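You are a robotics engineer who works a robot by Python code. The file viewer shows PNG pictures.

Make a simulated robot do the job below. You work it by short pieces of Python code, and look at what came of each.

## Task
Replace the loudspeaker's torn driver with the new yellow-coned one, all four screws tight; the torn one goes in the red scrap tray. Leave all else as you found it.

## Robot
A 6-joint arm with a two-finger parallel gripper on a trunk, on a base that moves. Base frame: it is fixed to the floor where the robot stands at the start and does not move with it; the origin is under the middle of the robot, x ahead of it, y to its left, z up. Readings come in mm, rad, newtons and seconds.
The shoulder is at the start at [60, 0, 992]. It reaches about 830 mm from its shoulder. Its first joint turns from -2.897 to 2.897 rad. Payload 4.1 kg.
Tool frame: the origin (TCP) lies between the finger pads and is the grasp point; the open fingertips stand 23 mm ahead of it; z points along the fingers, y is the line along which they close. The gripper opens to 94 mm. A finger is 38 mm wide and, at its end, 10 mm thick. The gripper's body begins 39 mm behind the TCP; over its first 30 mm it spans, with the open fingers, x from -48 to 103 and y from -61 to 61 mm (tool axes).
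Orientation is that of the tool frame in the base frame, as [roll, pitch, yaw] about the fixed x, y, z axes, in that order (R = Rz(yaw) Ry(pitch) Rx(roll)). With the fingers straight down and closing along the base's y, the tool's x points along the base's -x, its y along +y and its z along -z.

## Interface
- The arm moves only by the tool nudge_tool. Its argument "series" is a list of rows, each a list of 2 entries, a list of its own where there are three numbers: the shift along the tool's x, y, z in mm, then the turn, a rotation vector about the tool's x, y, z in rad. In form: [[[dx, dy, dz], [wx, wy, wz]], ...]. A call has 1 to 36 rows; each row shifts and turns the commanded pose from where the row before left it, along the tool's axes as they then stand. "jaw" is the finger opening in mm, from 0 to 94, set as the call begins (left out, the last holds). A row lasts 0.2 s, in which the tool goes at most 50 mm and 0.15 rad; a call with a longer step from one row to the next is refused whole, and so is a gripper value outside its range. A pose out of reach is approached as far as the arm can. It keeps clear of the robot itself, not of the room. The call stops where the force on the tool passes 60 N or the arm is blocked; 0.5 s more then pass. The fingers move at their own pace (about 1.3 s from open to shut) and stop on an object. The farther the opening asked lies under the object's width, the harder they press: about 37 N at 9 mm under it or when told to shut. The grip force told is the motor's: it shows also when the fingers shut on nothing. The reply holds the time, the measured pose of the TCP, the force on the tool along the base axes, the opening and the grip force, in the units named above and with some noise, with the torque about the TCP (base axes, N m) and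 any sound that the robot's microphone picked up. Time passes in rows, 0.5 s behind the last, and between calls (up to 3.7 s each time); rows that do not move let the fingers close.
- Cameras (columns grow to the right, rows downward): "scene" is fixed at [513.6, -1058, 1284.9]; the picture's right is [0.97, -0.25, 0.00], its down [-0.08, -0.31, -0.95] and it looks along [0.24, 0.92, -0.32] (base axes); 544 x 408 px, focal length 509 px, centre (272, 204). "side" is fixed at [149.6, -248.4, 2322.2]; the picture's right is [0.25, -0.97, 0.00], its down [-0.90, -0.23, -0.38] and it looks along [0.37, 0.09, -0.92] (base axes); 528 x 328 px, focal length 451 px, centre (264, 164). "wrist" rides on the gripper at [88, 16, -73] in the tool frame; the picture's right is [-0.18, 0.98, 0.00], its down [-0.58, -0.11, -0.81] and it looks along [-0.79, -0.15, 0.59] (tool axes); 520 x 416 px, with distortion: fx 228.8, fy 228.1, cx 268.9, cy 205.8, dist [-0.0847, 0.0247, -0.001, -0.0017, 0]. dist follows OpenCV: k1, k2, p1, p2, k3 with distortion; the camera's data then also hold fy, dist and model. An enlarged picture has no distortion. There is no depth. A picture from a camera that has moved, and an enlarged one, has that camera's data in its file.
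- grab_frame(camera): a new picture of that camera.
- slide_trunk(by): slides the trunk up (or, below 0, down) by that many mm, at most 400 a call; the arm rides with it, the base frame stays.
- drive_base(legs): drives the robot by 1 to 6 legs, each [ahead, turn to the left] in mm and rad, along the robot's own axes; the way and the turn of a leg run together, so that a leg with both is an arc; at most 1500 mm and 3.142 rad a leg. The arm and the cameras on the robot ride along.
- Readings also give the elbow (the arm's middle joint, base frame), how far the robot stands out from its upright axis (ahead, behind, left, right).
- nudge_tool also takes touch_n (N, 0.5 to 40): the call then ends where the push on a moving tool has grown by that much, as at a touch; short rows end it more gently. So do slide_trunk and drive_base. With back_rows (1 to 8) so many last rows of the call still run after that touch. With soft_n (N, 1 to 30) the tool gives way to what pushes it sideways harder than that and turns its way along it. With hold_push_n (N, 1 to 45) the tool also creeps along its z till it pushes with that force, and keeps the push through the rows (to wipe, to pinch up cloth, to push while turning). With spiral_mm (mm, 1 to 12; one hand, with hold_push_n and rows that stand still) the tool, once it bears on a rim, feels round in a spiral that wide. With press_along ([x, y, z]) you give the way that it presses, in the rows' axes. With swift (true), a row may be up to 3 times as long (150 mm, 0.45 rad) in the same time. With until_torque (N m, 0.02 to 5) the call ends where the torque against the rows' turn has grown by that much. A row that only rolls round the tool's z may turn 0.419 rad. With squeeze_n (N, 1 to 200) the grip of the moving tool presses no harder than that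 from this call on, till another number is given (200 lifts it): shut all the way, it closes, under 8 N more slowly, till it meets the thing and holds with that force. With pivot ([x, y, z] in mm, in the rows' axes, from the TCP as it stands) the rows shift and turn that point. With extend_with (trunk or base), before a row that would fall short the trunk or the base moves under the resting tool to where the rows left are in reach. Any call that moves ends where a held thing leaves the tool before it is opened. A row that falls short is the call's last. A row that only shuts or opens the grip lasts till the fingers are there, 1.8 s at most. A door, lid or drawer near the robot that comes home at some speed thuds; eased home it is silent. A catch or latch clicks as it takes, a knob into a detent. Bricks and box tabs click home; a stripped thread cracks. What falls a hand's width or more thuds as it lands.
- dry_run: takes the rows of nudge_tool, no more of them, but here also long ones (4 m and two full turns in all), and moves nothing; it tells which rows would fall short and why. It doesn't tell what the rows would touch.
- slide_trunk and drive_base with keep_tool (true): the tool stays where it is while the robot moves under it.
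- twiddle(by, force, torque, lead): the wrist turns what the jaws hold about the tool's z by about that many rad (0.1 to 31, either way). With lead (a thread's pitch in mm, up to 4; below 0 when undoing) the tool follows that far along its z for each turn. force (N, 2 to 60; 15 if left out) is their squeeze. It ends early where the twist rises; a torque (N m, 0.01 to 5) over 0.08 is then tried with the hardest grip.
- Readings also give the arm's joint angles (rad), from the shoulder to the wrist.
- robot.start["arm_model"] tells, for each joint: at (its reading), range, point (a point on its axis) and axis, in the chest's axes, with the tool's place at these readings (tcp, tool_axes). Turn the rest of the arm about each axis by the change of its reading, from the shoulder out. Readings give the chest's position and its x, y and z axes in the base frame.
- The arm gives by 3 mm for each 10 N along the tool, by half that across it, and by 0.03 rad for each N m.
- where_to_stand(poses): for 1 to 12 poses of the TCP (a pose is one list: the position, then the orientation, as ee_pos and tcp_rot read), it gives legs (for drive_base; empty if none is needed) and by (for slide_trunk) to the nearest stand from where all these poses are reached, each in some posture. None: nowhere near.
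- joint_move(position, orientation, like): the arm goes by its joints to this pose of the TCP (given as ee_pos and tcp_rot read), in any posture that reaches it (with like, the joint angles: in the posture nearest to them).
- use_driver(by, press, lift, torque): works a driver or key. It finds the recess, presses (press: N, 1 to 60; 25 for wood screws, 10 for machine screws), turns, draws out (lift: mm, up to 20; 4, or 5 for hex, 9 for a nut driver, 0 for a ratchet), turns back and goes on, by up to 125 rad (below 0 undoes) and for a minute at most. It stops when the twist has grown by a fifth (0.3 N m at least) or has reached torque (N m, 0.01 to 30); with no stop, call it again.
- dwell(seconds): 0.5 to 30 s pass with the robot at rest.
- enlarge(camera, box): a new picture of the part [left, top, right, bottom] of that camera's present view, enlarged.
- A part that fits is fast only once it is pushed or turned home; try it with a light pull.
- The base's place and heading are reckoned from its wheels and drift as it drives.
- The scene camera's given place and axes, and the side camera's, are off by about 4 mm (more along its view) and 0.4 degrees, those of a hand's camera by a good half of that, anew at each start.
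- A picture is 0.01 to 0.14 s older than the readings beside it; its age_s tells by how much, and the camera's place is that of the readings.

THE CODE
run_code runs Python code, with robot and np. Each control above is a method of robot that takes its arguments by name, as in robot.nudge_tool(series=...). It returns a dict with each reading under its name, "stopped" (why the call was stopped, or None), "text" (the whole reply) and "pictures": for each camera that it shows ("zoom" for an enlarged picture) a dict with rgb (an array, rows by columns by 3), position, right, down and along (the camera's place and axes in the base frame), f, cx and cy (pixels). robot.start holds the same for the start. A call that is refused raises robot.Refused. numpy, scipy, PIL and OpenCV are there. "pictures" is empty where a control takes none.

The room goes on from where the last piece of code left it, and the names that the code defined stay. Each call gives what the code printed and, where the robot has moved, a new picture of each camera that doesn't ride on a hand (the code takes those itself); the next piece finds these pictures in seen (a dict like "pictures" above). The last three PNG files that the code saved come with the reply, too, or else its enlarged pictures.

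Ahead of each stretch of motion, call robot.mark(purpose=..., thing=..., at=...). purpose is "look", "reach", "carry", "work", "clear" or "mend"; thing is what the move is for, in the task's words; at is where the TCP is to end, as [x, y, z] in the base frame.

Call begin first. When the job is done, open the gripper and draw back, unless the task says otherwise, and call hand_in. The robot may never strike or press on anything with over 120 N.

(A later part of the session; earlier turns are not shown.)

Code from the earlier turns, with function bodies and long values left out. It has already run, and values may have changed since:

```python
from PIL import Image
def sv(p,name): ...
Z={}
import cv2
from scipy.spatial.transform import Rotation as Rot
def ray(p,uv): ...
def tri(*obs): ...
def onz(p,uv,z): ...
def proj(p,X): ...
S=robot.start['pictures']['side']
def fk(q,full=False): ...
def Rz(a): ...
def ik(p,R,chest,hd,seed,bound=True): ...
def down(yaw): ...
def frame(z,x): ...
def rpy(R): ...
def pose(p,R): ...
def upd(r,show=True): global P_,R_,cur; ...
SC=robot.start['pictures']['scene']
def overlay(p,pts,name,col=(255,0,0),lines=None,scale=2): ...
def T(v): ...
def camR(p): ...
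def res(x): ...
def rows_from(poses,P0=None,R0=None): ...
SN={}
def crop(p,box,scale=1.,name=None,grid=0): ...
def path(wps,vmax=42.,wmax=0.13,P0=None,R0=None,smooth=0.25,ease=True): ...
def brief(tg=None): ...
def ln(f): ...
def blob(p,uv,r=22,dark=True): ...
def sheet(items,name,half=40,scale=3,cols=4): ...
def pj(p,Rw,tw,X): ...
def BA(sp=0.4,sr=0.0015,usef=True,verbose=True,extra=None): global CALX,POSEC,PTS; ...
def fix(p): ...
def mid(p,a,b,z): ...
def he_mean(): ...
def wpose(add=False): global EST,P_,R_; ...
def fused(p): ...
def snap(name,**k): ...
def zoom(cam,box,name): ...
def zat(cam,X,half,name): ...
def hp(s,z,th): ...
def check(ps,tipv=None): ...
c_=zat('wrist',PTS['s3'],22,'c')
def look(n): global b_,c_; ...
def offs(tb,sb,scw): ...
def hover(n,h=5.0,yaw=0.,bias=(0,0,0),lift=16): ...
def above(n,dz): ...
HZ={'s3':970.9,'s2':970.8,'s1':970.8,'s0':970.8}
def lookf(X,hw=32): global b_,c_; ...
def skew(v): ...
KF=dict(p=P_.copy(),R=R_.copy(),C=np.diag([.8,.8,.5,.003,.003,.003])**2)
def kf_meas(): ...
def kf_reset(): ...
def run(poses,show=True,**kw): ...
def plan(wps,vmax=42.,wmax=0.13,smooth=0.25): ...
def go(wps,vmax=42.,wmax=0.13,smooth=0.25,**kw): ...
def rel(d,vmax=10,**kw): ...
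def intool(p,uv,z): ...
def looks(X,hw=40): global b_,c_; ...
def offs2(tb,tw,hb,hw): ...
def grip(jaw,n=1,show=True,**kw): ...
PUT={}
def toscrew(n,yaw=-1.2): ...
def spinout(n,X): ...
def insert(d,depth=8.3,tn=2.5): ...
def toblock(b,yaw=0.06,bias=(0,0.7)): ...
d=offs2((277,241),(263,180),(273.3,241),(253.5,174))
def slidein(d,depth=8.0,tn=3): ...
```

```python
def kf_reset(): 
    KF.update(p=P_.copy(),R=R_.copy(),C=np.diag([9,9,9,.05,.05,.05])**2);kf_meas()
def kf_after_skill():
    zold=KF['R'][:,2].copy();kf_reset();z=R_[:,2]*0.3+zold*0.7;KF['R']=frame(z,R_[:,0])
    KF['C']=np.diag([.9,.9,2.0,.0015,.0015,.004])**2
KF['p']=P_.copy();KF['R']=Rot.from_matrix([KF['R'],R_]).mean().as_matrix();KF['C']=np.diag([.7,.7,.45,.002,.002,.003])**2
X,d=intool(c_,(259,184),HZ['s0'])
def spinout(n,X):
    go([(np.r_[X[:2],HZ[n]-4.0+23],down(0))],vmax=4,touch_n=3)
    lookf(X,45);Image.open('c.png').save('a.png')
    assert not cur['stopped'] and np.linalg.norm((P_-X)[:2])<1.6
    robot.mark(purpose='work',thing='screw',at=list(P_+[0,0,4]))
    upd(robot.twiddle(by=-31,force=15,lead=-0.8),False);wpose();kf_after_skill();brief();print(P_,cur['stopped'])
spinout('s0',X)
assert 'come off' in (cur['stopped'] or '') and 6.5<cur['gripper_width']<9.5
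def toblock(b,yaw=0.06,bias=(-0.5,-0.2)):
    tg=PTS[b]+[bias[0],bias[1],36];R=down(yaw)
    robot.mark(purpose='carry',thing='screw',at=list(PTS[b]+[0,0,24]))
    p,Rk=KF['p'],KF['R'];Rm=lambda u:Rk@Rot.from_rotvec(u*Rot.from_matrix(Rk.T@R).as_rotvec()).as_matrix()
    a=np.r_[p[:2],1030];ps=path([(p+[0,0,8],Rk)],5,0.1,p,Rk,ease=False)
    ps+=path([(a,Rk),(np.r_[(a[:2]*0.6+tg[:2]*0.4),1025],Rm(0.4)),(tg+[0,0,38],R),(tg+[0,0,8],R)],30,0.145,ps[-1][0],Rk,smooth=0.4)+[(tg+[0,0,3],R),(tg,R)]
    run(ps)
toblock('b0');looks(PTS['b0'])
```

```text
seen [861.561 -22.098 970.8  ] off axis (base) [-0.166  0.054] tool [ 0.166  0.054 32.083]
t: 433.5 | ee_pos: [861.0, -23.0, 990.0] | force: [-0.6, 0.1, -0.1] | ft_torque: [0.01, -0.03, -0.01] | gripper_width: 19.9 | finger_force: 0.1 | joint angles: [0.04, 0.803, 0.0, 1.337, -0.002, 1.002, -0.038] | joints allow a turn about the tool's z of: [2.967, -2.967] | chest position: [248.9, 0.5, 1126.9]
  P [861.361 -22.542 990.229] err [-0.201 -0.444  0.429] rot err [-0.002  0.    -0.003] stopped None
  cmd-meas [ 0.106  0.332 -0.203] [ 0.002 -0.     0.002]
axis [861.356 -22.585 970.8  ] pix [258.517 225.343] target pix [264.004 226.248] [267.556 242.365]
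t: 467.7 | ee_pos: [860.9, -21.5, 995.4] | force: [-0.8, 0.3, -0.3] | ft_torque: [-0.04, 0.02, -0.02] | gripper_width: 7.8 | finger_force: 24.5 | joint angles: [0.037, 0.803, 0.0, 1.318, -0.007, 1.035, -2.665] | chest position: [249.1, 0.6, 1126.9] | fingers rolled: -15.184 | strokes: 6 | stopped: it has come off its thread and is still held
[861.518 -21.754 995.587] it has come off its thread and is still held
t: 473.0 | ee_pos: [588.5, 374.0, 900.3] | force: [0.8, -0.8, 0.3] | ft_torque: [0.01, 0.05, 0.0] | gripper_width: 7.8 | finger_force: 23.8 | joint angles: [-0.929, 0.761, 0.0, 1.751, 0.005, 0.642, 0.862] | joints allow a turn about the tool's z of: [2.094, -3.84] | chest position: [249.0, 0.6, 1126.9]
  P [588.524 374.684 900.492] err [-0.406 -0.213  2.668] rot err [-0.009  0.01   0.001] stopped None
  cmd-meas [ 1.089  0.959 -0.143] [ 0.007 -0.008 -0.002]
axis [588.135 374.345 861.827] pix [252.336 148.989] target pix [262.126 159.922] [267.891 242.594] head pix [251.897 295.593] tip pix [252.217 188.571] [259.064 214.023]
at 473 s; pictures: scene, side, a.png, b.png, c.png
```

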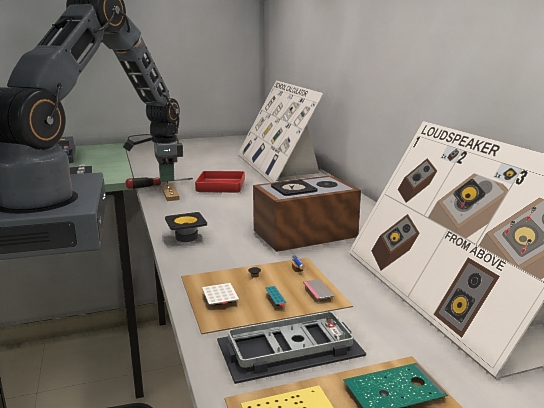

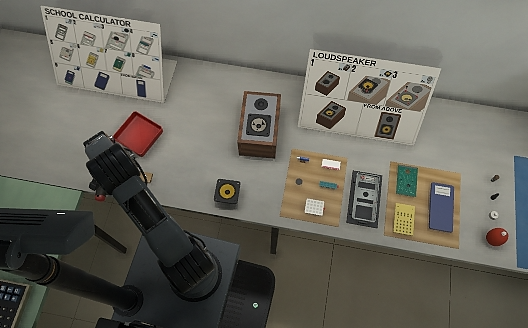

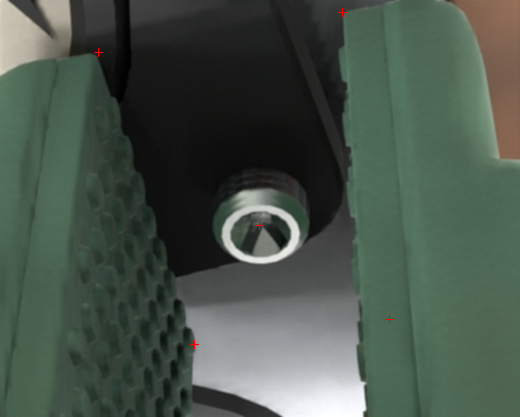

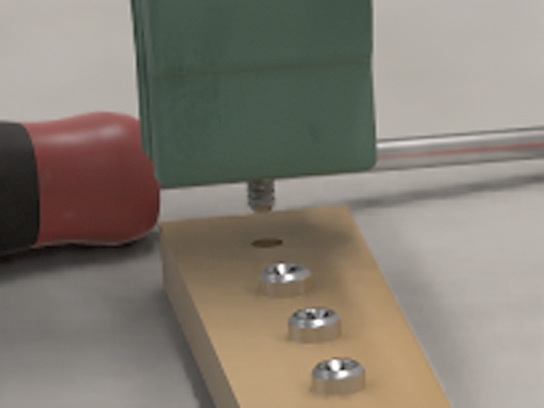

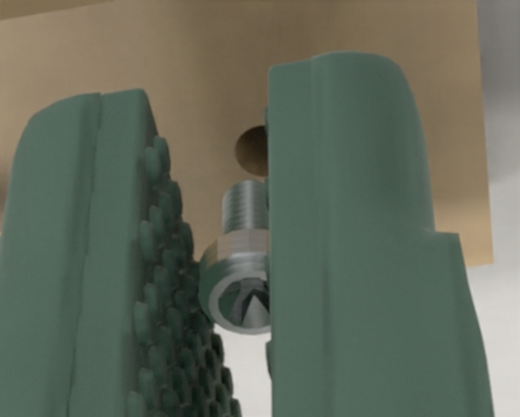

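```python
KF['R']=Rot.from_matrix([KF['R'],R_]).mean(weights=[1,3]).as_matrix();KF['p']=P_+[0.3,0.4,0];KF['C']=np.diag([.7,.7,.45,.003,.003,.003])**2
def kf_after_skill():
    KF.update(p=P_.copy(),R=R_.copy(),C=np.diag([.9,.9,2.0,.004,.004,.004])**2)
d=offs2((261.5,208),(249,201),(267.5,243),(263.5,151))
insert(d-[0.45,0.6,0],8.0);looks(PTS['b0'])
```

```text
tip [588.654 374.069 868.658] [-0.429 -0.363 31.835] hole [589.111 375.33  861.488] [0.035 0.035] [0.321 0.321] d [ 0.457  1.261 -7.17 ]
t: 475.0 | ee_pos: [587.3, 375.3, 884.8] | force: [-0.6, 0.6, 0.5] | ft_torque: [0.02, -0.02, 0.02] | gripper_width: 7.8 | finger_force: 24.0 | joint angles: [-0.93, 0.799, 0.0, 1.738, 0.005, 0.616, 0.864] | joints allow a turn about the tool's z of: [2.094, -3.84] | chest position: [249.0, 0.6, 1126.9]
  P [588.296 375.571 885.084] err [-0.535 -0.174 -0.237] rot err [-0.001  0.001  0.   ] stopped None
  cmd-meas [0.283 0.118 0.112] [ 0.001 -0.001 -0.   ]
axis [588.095 375.39  861.825] pix [258.799 202.732] target pix [257.346 215.105] [267.891 242.594] head pix [258.696 236.991] tip pix [259.018 129.372] [263.462 294.442]
at 475 s; pictures: scene, side, b.png, c.png
```

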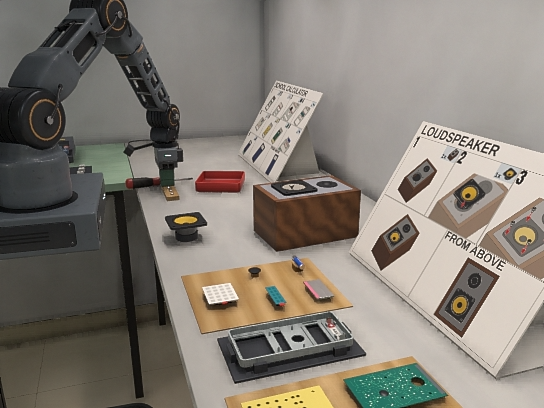

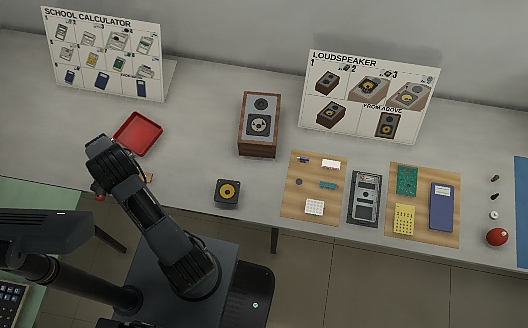

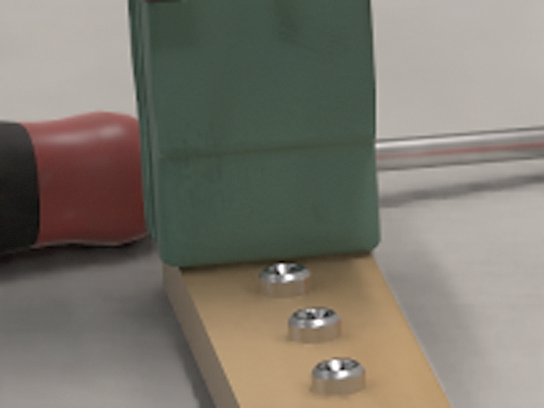

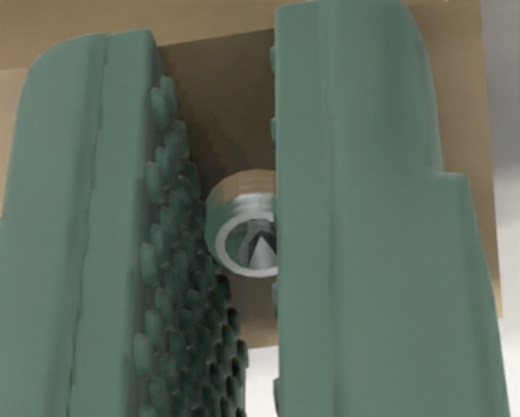

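```python
CEN=np.mean([PTS['s%d'%i] for i in range(4)],0);CEN[2]=965.4
YAW=np.arctan2(*((PTS['s0']+PTS['s1']-PTS['s2']-PTS['s3'])[[1,0]]));print(CEN,YAW,np.arctan2(*((PTS['s0']-PTS['s1']-PTS['s2']+PTS['s3'])[[1,0]]))-np.pi/2)
def sq(c,yaw,h,dz=0): return [np.array(c)+Rz(yaw)@np.array([sx*h,sy*h,dz]) for sx,sy in((1,1),(1,-1),(-1,-1),(-1,1))]
def mids(c,yaw,h,dz=0): return [np.array(c)+Rz(yaw)@np.array([sx*h,sy*h,dz]) for sx,sy in((1,0),(0,-1),(-1,0),(0,1))]
p=zat('side',CEN,25,'old_side');overlay(p,sq(CEN,YAW,32)+mids(CEN,YAW,40),'a.png')
p=zat('scene',CEN,28,'old_scene');overlay(p,sq(CEN,YAW,32)+mids(CEN,YAW,40)+mids(CEN,YAW,40,-6),'b.png')
TR=np.array([743.1,363.4,880.5]);TY=np.arctan2(*((np.array([822.3,403.8])+[783.9,283.3]-[663.2,322.6]-[703.2,443.7])[[1,0]]));print(TY)
Image.open('a.png').save('a.png')
```

```text
[834.257 -58.965 965.4  ] 0.14750212863910092 0.14745278542553675
-0.3189957404287856
at 475 s; pictures: old_scene.png, b.png, a.png
```

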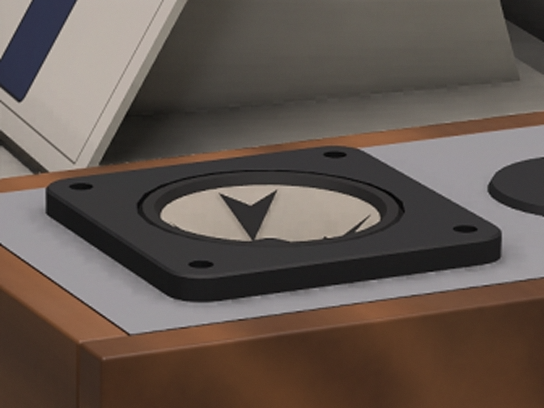

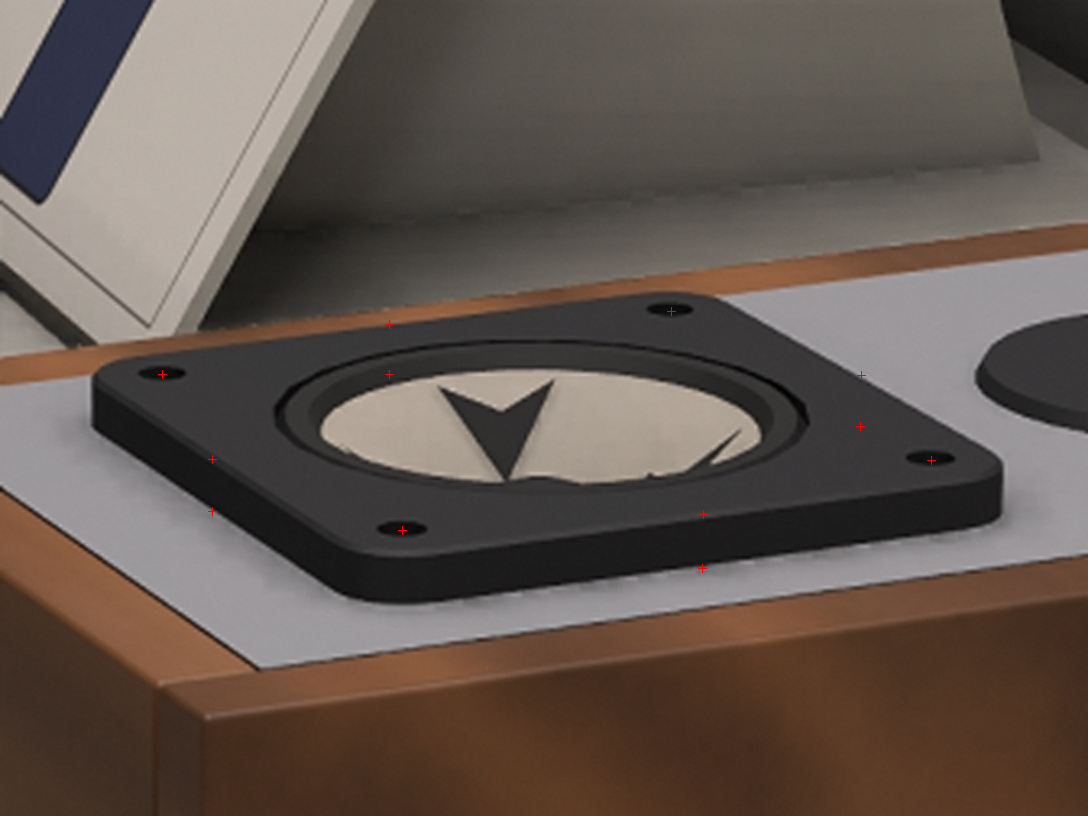

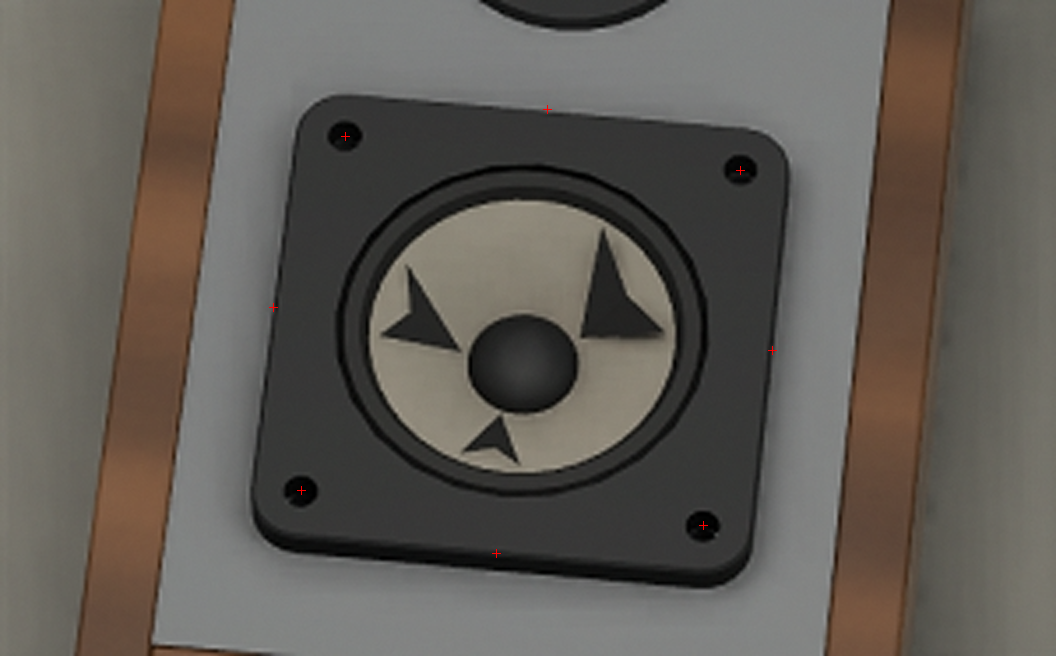

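```python
PUT['b0']=(P_.copy(),KF['p'].copy())
robot.mark(purpose='clear',thing='screw',at=list(P_+[0,0,45]))
grip(20,show=False)
rel([0,0,45],vmax=25,show=False)
Ro=down(YAW);tg=CEN+[0.2,0.2,23+12]
robot.mark(purpose='reach',thing='torn driver',at=list(CEN+[0,0,18]))
go([(np.r_[(P_[:2]*0.4+tg[:2]*0.6),1025],Ro),(np.r_[tg[:2],1035],Ro),(tg,Ro)],vmax=34,smooth=0.4,jaw=94)
snap('v6',box=(100,0,440,230));p=fix(crop(SN['v6'],[0,0,4000,2000],0.5,'a'));overlay(p,sq(CEN,YAW,32)+mids(CEN,YAW,40),'a.png',scale=1)
zat('scene',PTS['b2'],22,'b');zat('scene',CEN+[0,0,15],40,'c');Image.open('a.png').save('a.png')
```

```text
t: 480.7 | ee_pos: [833.8, -60.5, 997.0] | force: [0.4, 0.6, -0.6] | ft_torque: [0.01, 0.0, 0.04] | gripper_width: 93.5 | finger_force: 0.1 | joint angles: [0.113, 0.721, 0.0, 1.463, 0.005, 0.963, -0.265] | joints allow a turn about the tool's z of: [3.142, -2.618] | chest position: [249.1, 0.5, 1126.9]
  P [834.052 -59.716 996.527] err [-0.406 -0.951 -3.873] rot err [ 0.004  0.005 -0.   ] stopped None
  cmd-meas [0.168 0.699 0.84 ] [ 0.001 -0.002 -0.   ]
at 481 s; pictures: scene, side, b.png, c.png, a.png
```

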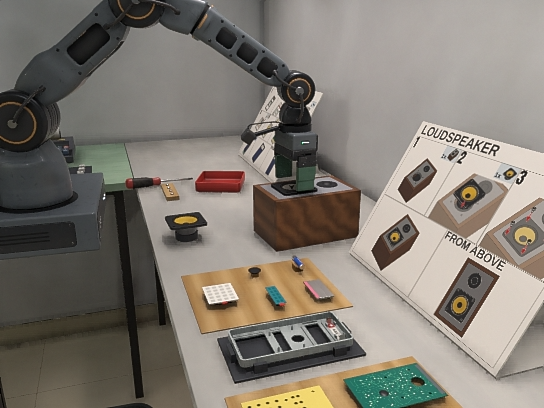

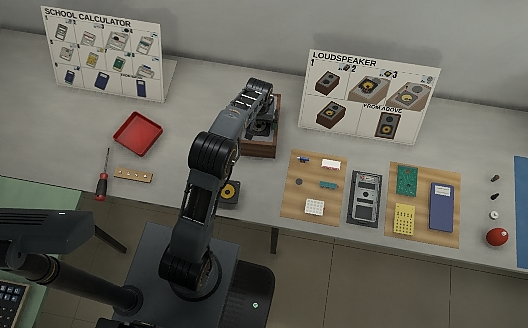

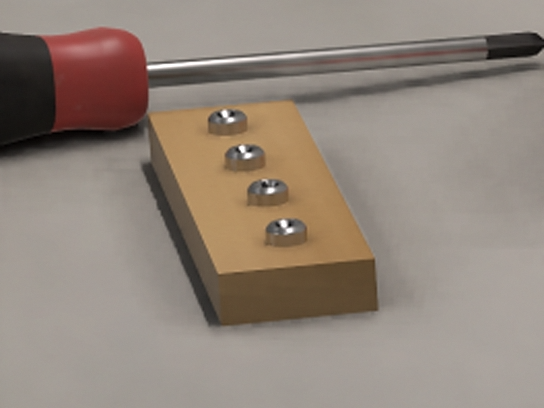

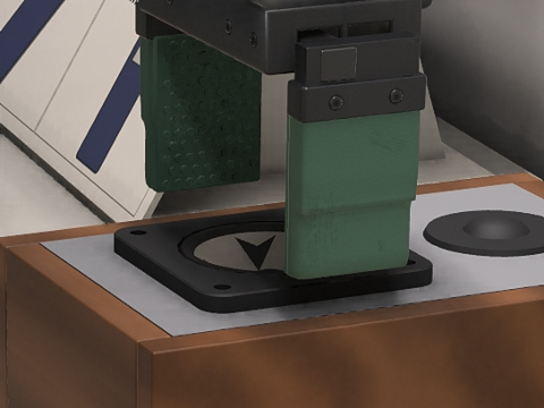

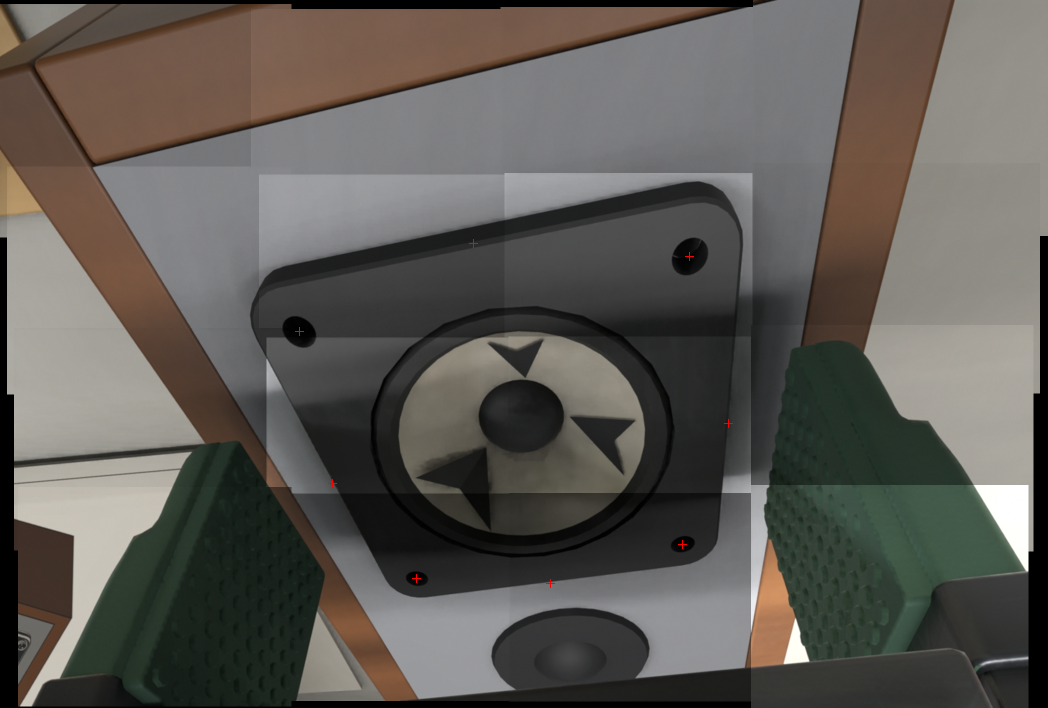

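```python
KF['p'][2]=P_[2]+0.2
go([(np.r_[CEN[:2],983.3],Ro)],vmax=4,touch_n=3)
grip(0,squeeze_n=200)
G_OLD=(P_.copy(),R_.copy(),KF['p'].copy(),KF['R'].copy())
zoom('wrist',[130,40,410,230],'a');zat('scene',CEN+[0,0,10],35,'b');
```

```text
t: 481.9 | ee_pos: [834.2, -61.3, 985.2] | force: [0.6, -0.2, 0.3] | ft_torque: [0.0, 0.02, 0.0] | gripper_width: 93.5 | finger_force: 0.1 | joint angles: [0.115, 0.733, 0.0, 1.477, 0.002, 0.927, -0.265] | joints allow a turn about the tool's z of: [3.142, -2.618] | chest position: [249.1, 0.5, 1126.9]
  P [834.119 -60.416 985.252] err [-0.138 -1.451  1.952] rot err [ 0.001 -0.005  0.001] stopped None
  cmd-meas [-0.16   0.89  -1.087] [-0.002  0.004 -0.002]
t: 483.5 | ee_pos: [834.1, -61.1, 985.0] | force: [-0.2, -1.3, 0.3] | mean force: [-0.23, -0.07, 0.38] | ft_torque: [0.1, -0.11, -0.04] | gripper_width: 79.8 | finger_force: 37.0 | joint angles: [0.115, 0.735, 0.0, 1.477, 0.003, 0.927, -0.265] | joints allow a turn about the tool's z of: [3.142, -2.618] | chest position: [249.0, 0.5, 1126.9]
  P [833.912 -60.213 984.792]
at 484 s; pictures: scene, side, a.png, b.png
```

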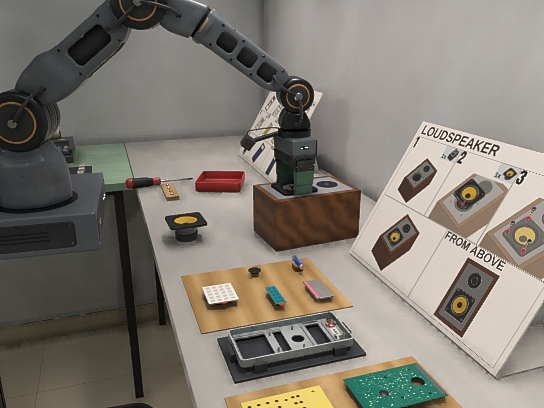

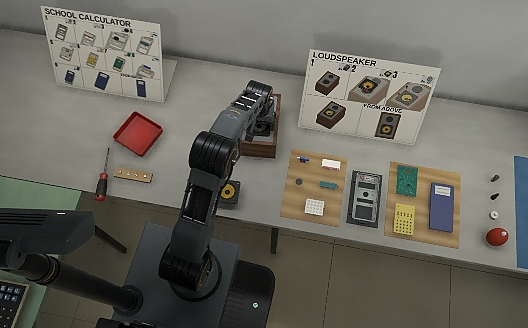

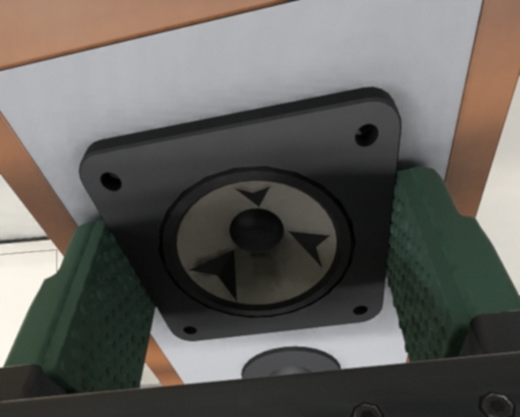

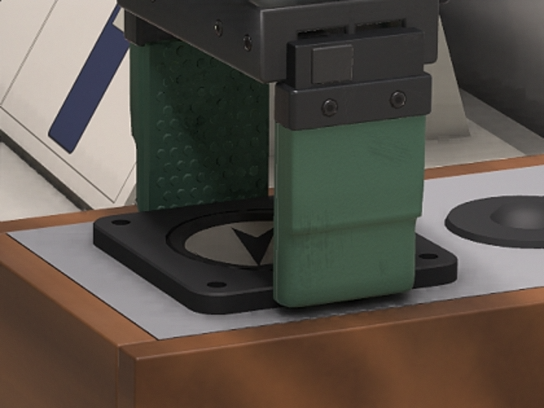

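```python
robot.mark(purpose='carry',thing='torn driver',at=[743,363,916])
p,Rk=KF['p'],KF['R']
run([(p+[0,0,z],Rk) for z in (2,6,12,20,30,42,54,62)],touch_n=12)
zoom('wrist',[130,40,410,230],'a');zat('scene',CEN+[0,0,30],42,'b');
```

```text
t: 486.6 | ee_pos: [834.1, -58.7, 1047.5] | force: [-0.6, 0.2, -3.0] | ft_torque: [0.01, 0.02, 0.0] | gripper_width: 79.8 | finger_force: 37.0 | joint angles: [0.113, 0.642, 0.0, 1.433, 0.003, 1.063, -0.264] | joints allow a turn about the tool's z of: [3.142, -2.618] | chest position: [249.1, 0.5, 1126.9]
  P [ 834.539  -59.113 1047.05 ] err [0.668 0.636 0.708] rot err [ 0.002 -0.003  0.002] stopped None
  cmd-meas [-0.555 -0.555 -0.504] [-0.002  0.002 -0.001]
at 487 s; pictures: scene, side, a.png, b.png
```

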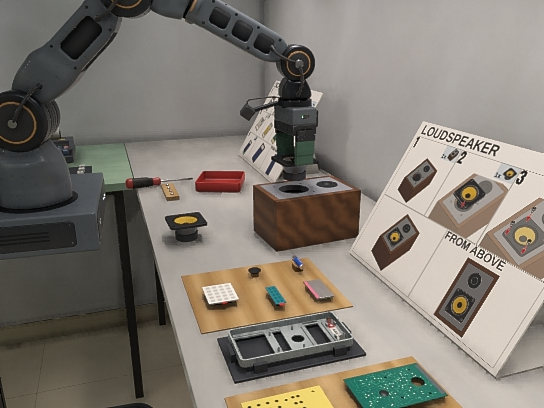

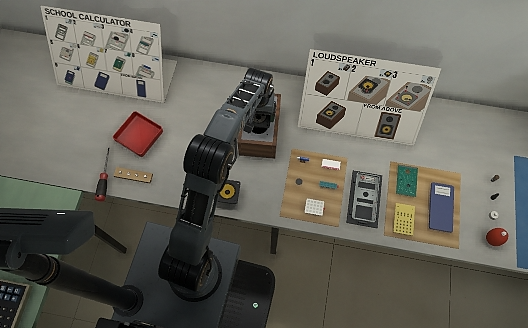

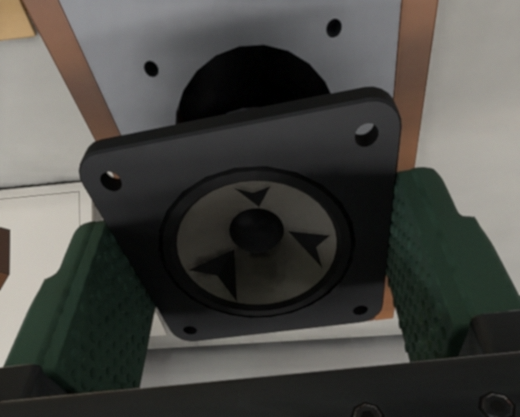

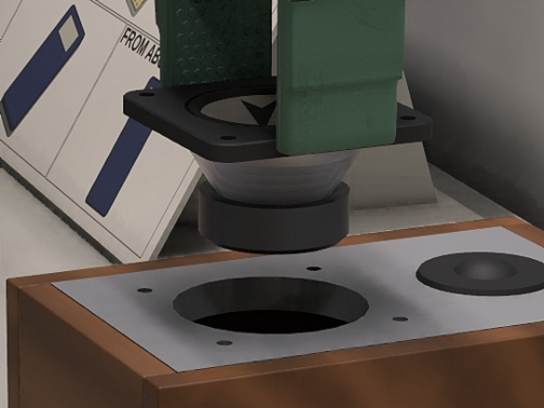

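```python
Rk=KF['R'];p=KF['p']
go([(np.r_[p[:2]*0.6+TR[:2]*0.4,1052],Ro),(np.r_[TR[:2],985],Ro),(np.r_[TR[:2],926],Ro)],vmax=30,smooth=0.4)
go([(np.r_[TR[:2],909],Ro)],vmax=2.5,touch_n=4)
zoom('wrist',[130,40,410,230],'a');zat('scene',TR+[0,0,20],42,'b');
snapside=zat('side',CEN,25,'c')
```

```text
t: 490.6 | ee_pos: [743.4, 362.8, 925.8] | force: [0.2, 0.2, -3.0] | ft_torque: [0.03, 0.04, 0.03] | gripper_width: 79.8 | finger_force: 37.1 | joint angles: [-0.698, 0.955, 0.0, 1.264, -0.003, 0.922, 0.55] | joints allow a turn about the tool's z of: [2.443, -3.491] | chest position: [249.2, 0.7, 1126.9]
  P [743.484 363.958 925.676] err [ 0.384  0.558 -0.324] rot err [-0.001 -0.002  0.001] stopped None
  cmd-meas [-0.33  -0.447  0.182] [ 0.001  0.002 -0.001]
t: 492.4 | ee_pos: [742.5, 363.6, 917.2] | force: [0.2, 0.0, -1.5] | ft_torque: [0.03, -0.01, 0.0] | gripper_width: 79.8 | finger_force: 36.6 | joint angles: [-0.698, 0.972, 0.0, 1.262, -0.003, 0.908, 0.552] | joints allow a turn about the tool's z of: [2.443, -3.491] | chest position: [249.1, 0.7, 1126.8] | stopped in row 7: the force on the tool changed by as much as was asked; the commanded pose now lies on the row's line, as far along as the tool got
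  P [742.88  364.072 917.182] err [-0.22   0.672  8.182] rot err [-0.002 -0.002  0.   ] stopped stopped in row 7: the force on the tool changed by as much as was asked; the commanded pose now lies on the row's line, as far along as the tool got
  cmd-meas [ 0.13  -0.443 -0.003] [0.002 0.002 0.   ]
at 492 s; pictures: scene, side, a.png, b.png, c.png
```

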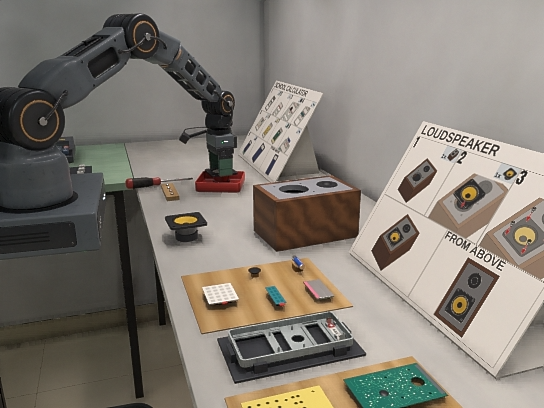

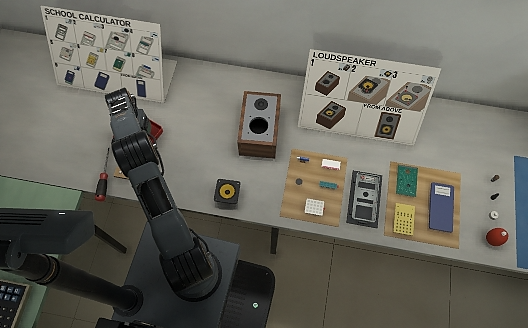

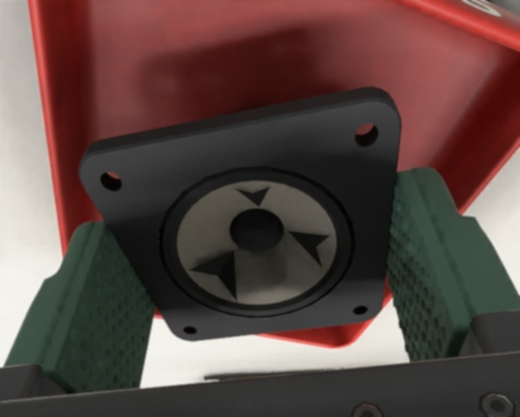

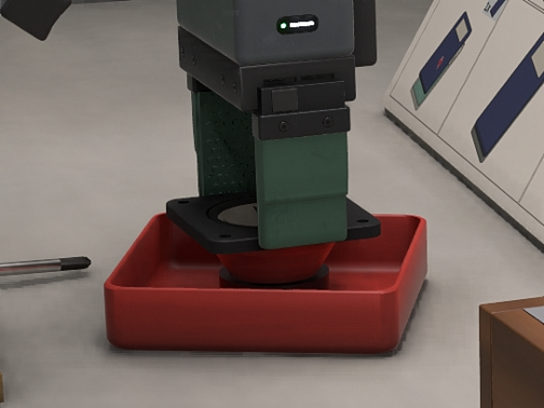

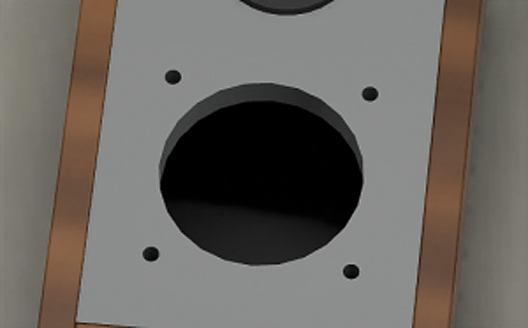

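```python
BS=zat('side',CEN,25,'baf_side');BC=zat('scene',CEN-[0,0,6],28,'baf_scene')
HB=[]
for X in sq(CEN,YAW,32,-5.9):
    a,_=blob(BS,proj(BS,X),16);b,_=blob(BC,proj(BC,X),18);h,e=tri((BS,a),(BC,b));HB.append(h);print(h,h-X,e)
HB=np.array(HB)
NC=np.mean([PTS['n%d'%i] for i in range(4)],0);NY=np.arctan2(*((PTS['n0']+PTS['n1']-PTS['n2']-PTS['n3'])[[1,0]]));print(NC,NY)
robot.mark(purpose='clear',thing='torn driver',at=list(P_+[0,0,40]))
grip(94,show=False)
Rn=down(NY);tg=NC+[0,0,23+9]
robot.mark(purpose='reach',thing='new driver',at=list(NC+[0,0,18.5]))
ps=plan([(KF['p']+[0,0,45],KF['R']),(np.r_[tg[:2],965],Rn),(tg,Rn)],vmax=32,smooth=0.4)
print(robot.dry_run(series=rows_from(ps,KF['p'],KF['R']))['text'])
run(ps)
snap('v7',box=(100,0,440,230));p=fix(crop(SN['v7'],[0,0,4000,2000],0.5,'a'));overlay(p,sq(NC,NY,32)+mids(NC,NY,40),'a.png',scale=1)
zat('scene',TR+[0,0,20],42,'b');zat('scene',NC+[0,0,5],40,'c');Image.open('a.png').save('a.png')
```

```text
[861.087 -22.737 959.585] [-0.12  -0.128  0.085] [0.005 0.005]
[870.482 -86.004 959.563] [-0.131 -0.089  0.063] [0.03 0.03]
[807.21  -95.382 959.466] [-0.098 -0.061 -0.034] [0.142 0.142]
[797.799 -32.132 959.516] [-0.103 -0.117  0.016] [0.093 0.093]
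[603.543  -8.294 893.53 ] 0.11177855976962173
every row is in reach
t: 496.9 | ee_pos: [604.8, -6.8, 926.2] | force: [0.0, 0.4, -0.1] | ft_torque: [0.01, -0.01, 0.0] | gripper_width: 93.6 | finger_force: 0.0 | joint angles: [0.023, 0.363, 0.0, 2.428, -0.012, 0.347, -0.126] | joints allow a turn about the tool's z of: [3.142, -2.793] | chest position: [249.2, 0.6, 1126.9]
  P [604.223  -7.211 926.102] err [0.68  1.083 0.572] rot err [-0.004 -0.004  0.003] stopped None
  cmd-meas [-0.698 -0.801 -0.247] [ 0.004  0.004 -0.003]
at 497 s; pictures: scene, side, b.png, c.png, a.png
```

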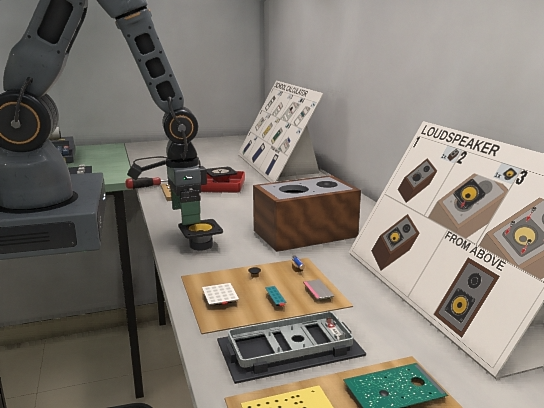

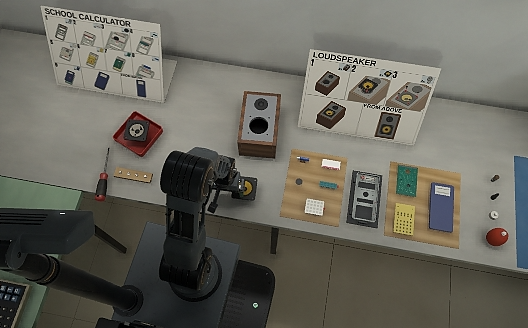

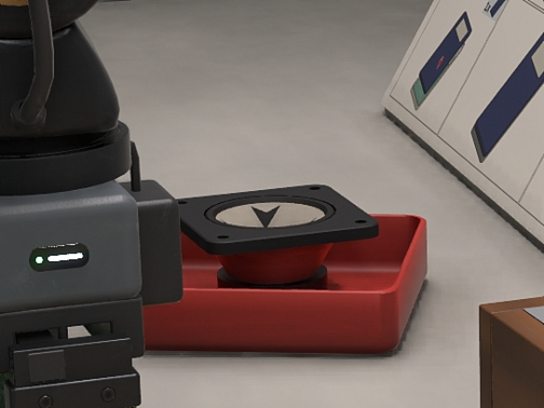

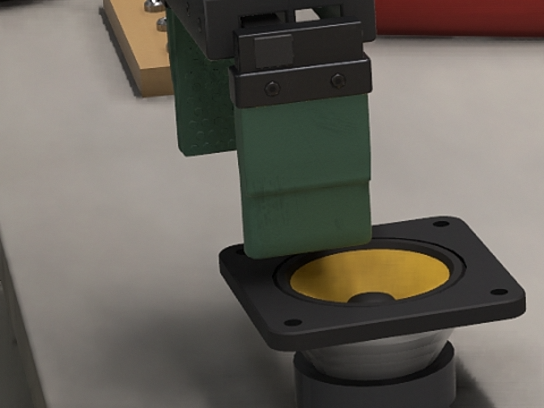

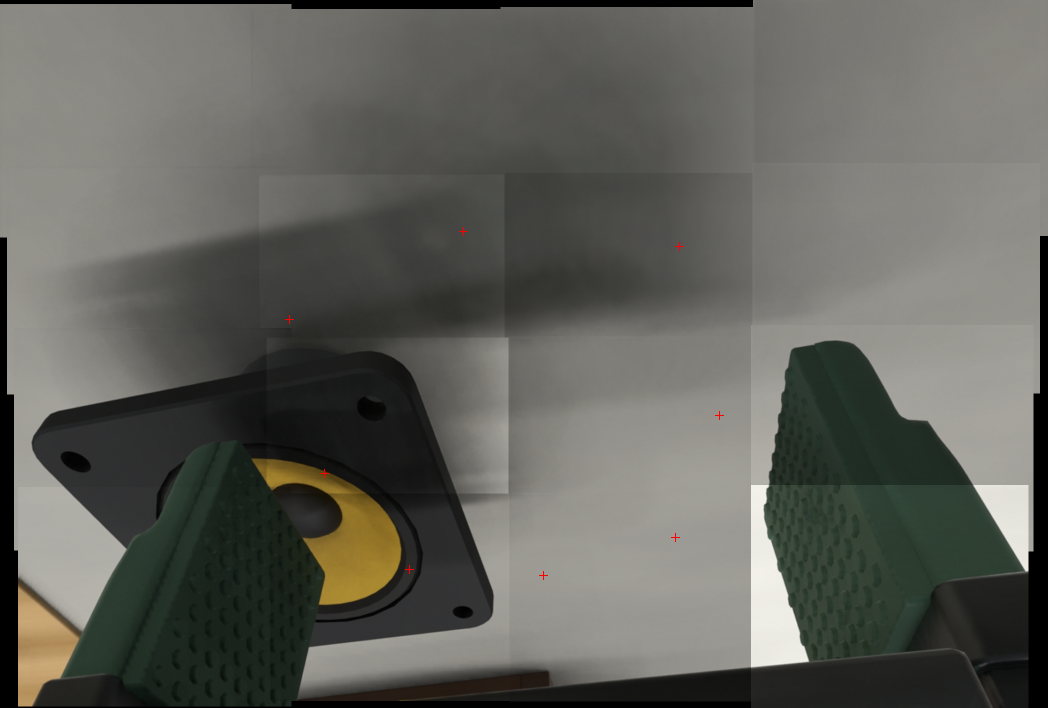

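```python
print(cur['text']);print('lowest planned fingertip',min(p[2] for p,R in ps[2:])-23)
V7=fix(SN['v7'])
hw={'n3':(371.5,408),'n2':(76,462),'n0':(463,611.5)}
for k,uv in hw.items(): print(k,onz(V7,np.array(uv)*2,893.5),PTS[k])
C_=fix(Z['c'])
for k,uv in {'n2':(293,323),'n1':(499.5,292),'n0':(441,224)}.items(): print(k,onz(C_,uv,893.5))
N3,N2,N0=[onz(V7,np.array(hw[k])*2,893.5) for k in('n3','n2','n0')]
NC2=(N2+N0)/2;NY2=(np.arctan2(*((N0-N3)[[1,0]]))+np.arctan2(*((N3-N2)[[1,0]]))-np.pi/2)/2;print(NC2,NY2,NC2-NC)
s1=robot.grab_frame(camera='side')['pictures']['side'];s2=robot.grab_frame(camera='scene')['pictures']['scene']
df=lambda a,b:np.clip(np.abs(a['rgb'].astype(int)-b['rgb'])*3,0,255).astype(np.uint8)
Image.fromarray(cv2.resize(df(s1,S),None,fx=2,fy=2)).save('a.png');Image.fromarray(cv2.resize(df(s2,SC),None,fx=2,fy=2)).save('b.png')
zat('side',NC2,25,'c');
```

```text
t: 496.9
ee_pos: [604.8, -6.8, 926.2]
tcp_rot: [-3.136, 0.004, -3.027]
force: [0.0, 0.4, -0.1]
ft_torque: [0.01, -0.01, 0.0]
gripper_width: 93.6
finger_force: 0.0
joint angles: [0.023, 0.363, 0.0, 2.428, -0.012, 0.347, -0.126]
elbow: [451.9, -3.8, 1405.9]
joints allow a turn about the tool's z of: [3.142, -2.793]
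trunk travel left (down, up): [-557.0, 33.0]
robot x, y, heading: [247.4, 1.5, 0.004]
stands out: [405.0, 255.0, 292.0, 268.0]
chest position: [249.2, 0.6, 1126.9]
chest axes: [[1.0, -0.0006, -0.0001], [0.0006, 1.0, -0.0001], [0.0001, 0.0001, 1.0]]
lowest planned fingertip 902.5303391565259
n3 [593.193 -34.216 893.5  ] [568.228  19.91  893.412]
n2 [601.817 -98.16  893.5  ] [575.444 -43.616 893.476]
n0 [656.877 -25.686 893.5  ] [631.702  27.119 893.535]
n2 [601.168 -97.559 893.5  ]
n1 [664.629 -88.912 893.5  ]
n0 [656.185 -25.442 893.5  ]
[629.347 -61.923 893.5  ] 0.13359876488413058 [ 25.804 -53.629  -0.03 ]
at 497 s; pictures: a.png, b.png, c.png
```

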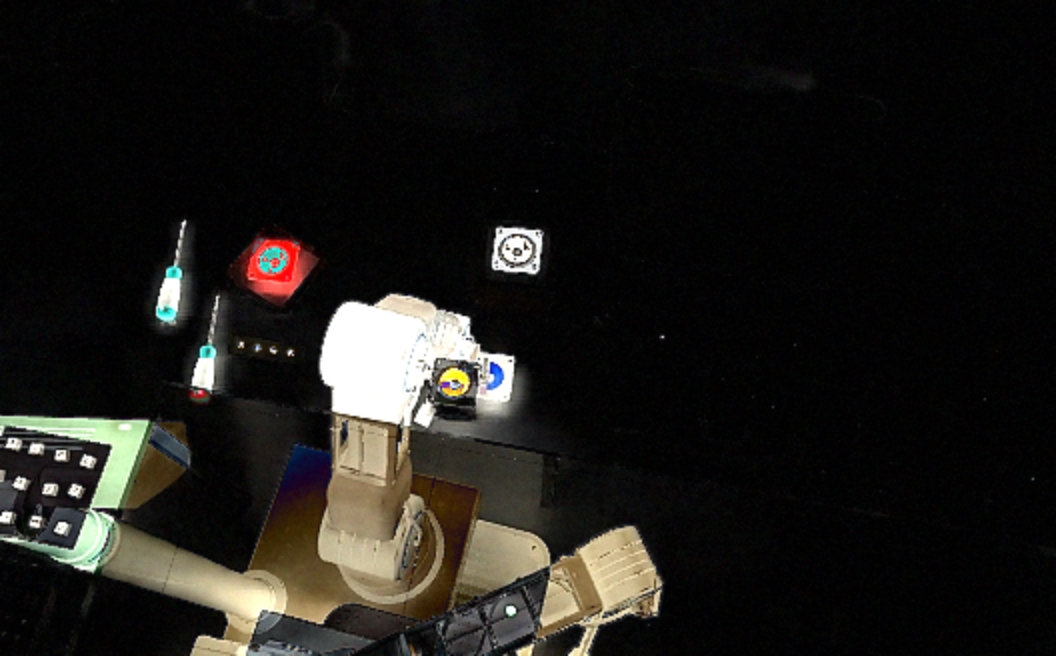

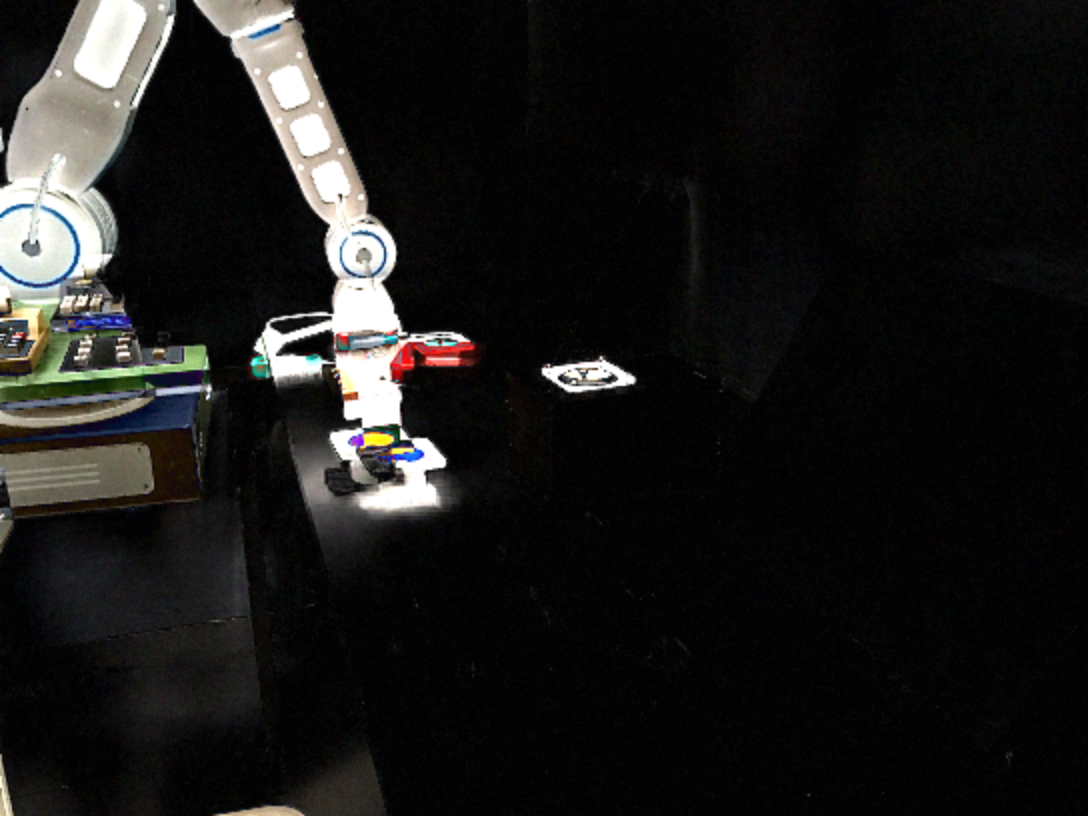

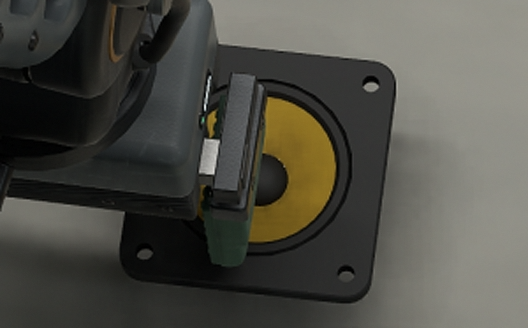

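```python
NC=np.array([629.1,-61.8,893.5]);NY=0.134;Rn=down(NY);tg=NC+[0,0,23+8]
robot.mark(purpose='reach',thing='new driver',at=list(NC+[0,0,18.5]))
go([((KF['p']+tg)/2+[0,0,10],Rn),(tg+[0,0,5],Rn),(tg,Rn)],vmax=18,smooth=0.4)
p=fix(zoom('wrist',[130,40,410,230],'a'));overlay(p,sq(NC,NY,32)+mids(NC,NY,40),'a.png',scale=2)
```

```text
t: 498.3 | ee_pos: [628.3, -62.4, 923.8] | force: [-0.6, 0.2, 0.4] | ft_torque: [0.01, 0.04, 0.02] | gripper_width: 93.6 | finger_force: 0.0 | joint angles: [0.19, 0.422, 0.0, 2.32, -0.007, 0.394, -0.314] | joints allow a turn about the tool's z of: [3.316, -2.618] | chest position: [248.9, 0.6, 1126.9]
  P [628.652 -61.925 923.634] err [-0.448 -0.125 -0.866] rot err [-0.004 -0.004 -0.004] stopped None
  cmd-meas [0.188 0.28  0.536] [0.004 0.004 0.003]
at 498 s; pictures: scene, side, a.png
```

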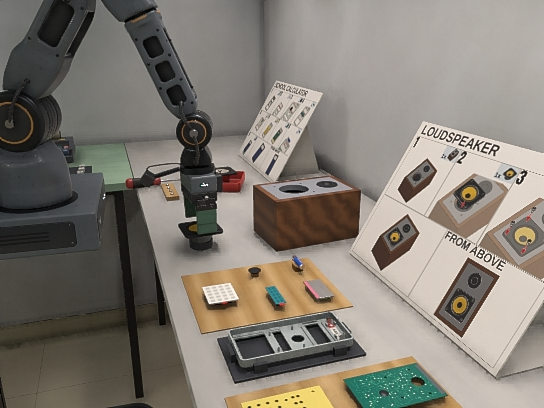

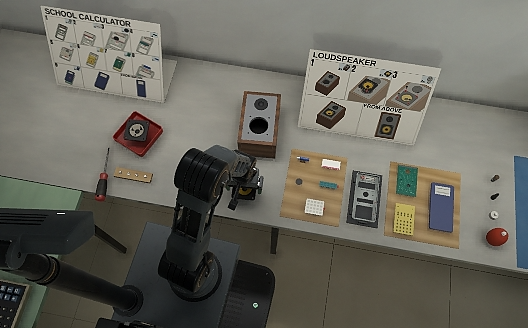

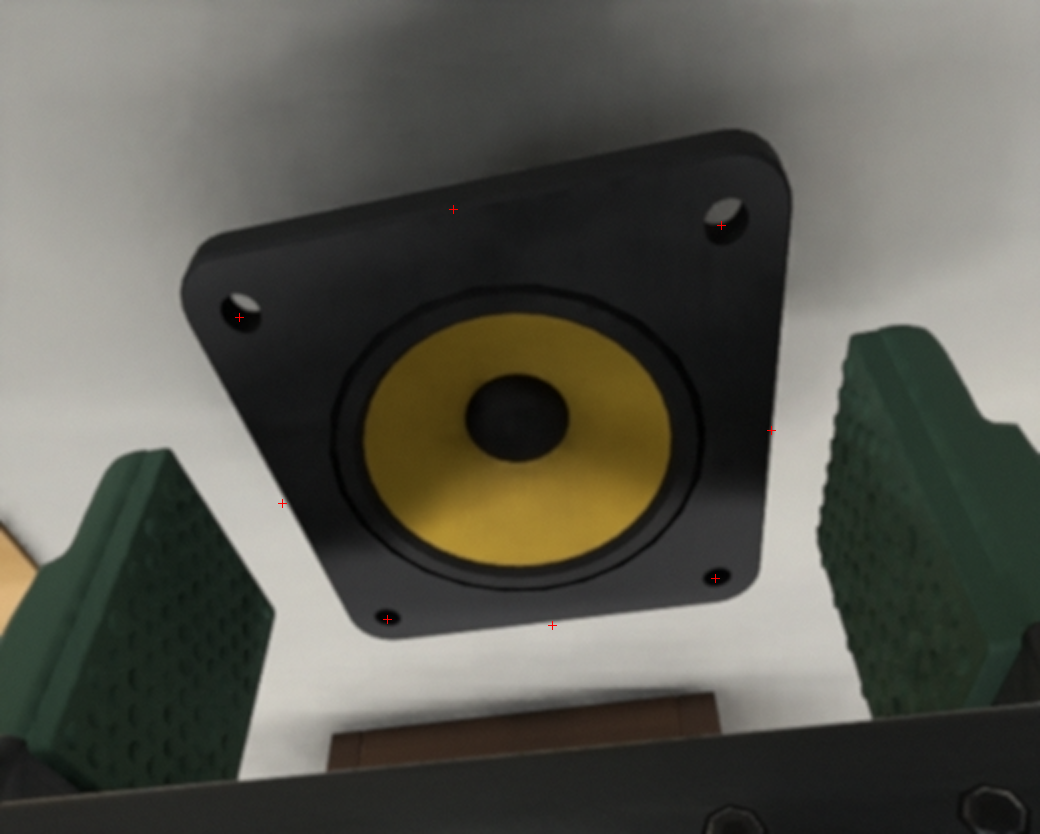

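```python
go([(np.r_[NC[:2]+[-0.2,0.3],912.3],Rn)],vmax=4,touch_n=3)
p=fix(zoom('wrist',[130,40,410,230],'a'));overlay(p,sq(NC,NY,32)+mids(NC,NY,40),'a.png',scale=2)
p=zat('scene',NC+[0,0,0],28,'b');w=cur['gripper_width']/2
overlay(p,sq(NC,NY,32)+[T([sx*18.5,sy*(w+t),23]) for sx in(1,-1) for sy in (1,-1) for t in (0.6,9)],'b.png',scale=2)
```

```text
t: 499.5 | ee_pos: [628.1, -63.4, 912.5] | force: [0.5, -0.3, 0.4] | ft_torque: [0.01, -0.01, 0.01] | gripper_width: 93.6 | finger_force: 0.1 | joint angles: [0.194, 0.461, 0.0, 2.314, -0.009, 0.361, -0.316] | joints allow a turn about the tool's z of: [3.316, -2.618] | chest position: [249.0, 0.5, 1126.9]
  P [629.127 -63.259 912.167] err [ 0.227 -1.759 -0.133] rot err [-0.004 -0.004 -0.004] stopped None
  cmd-meas [-0.287  1.515  0.1  ] [0.004 0.004 0.004]
at 500 s; pictures: scene, side, a.png, b.png
```

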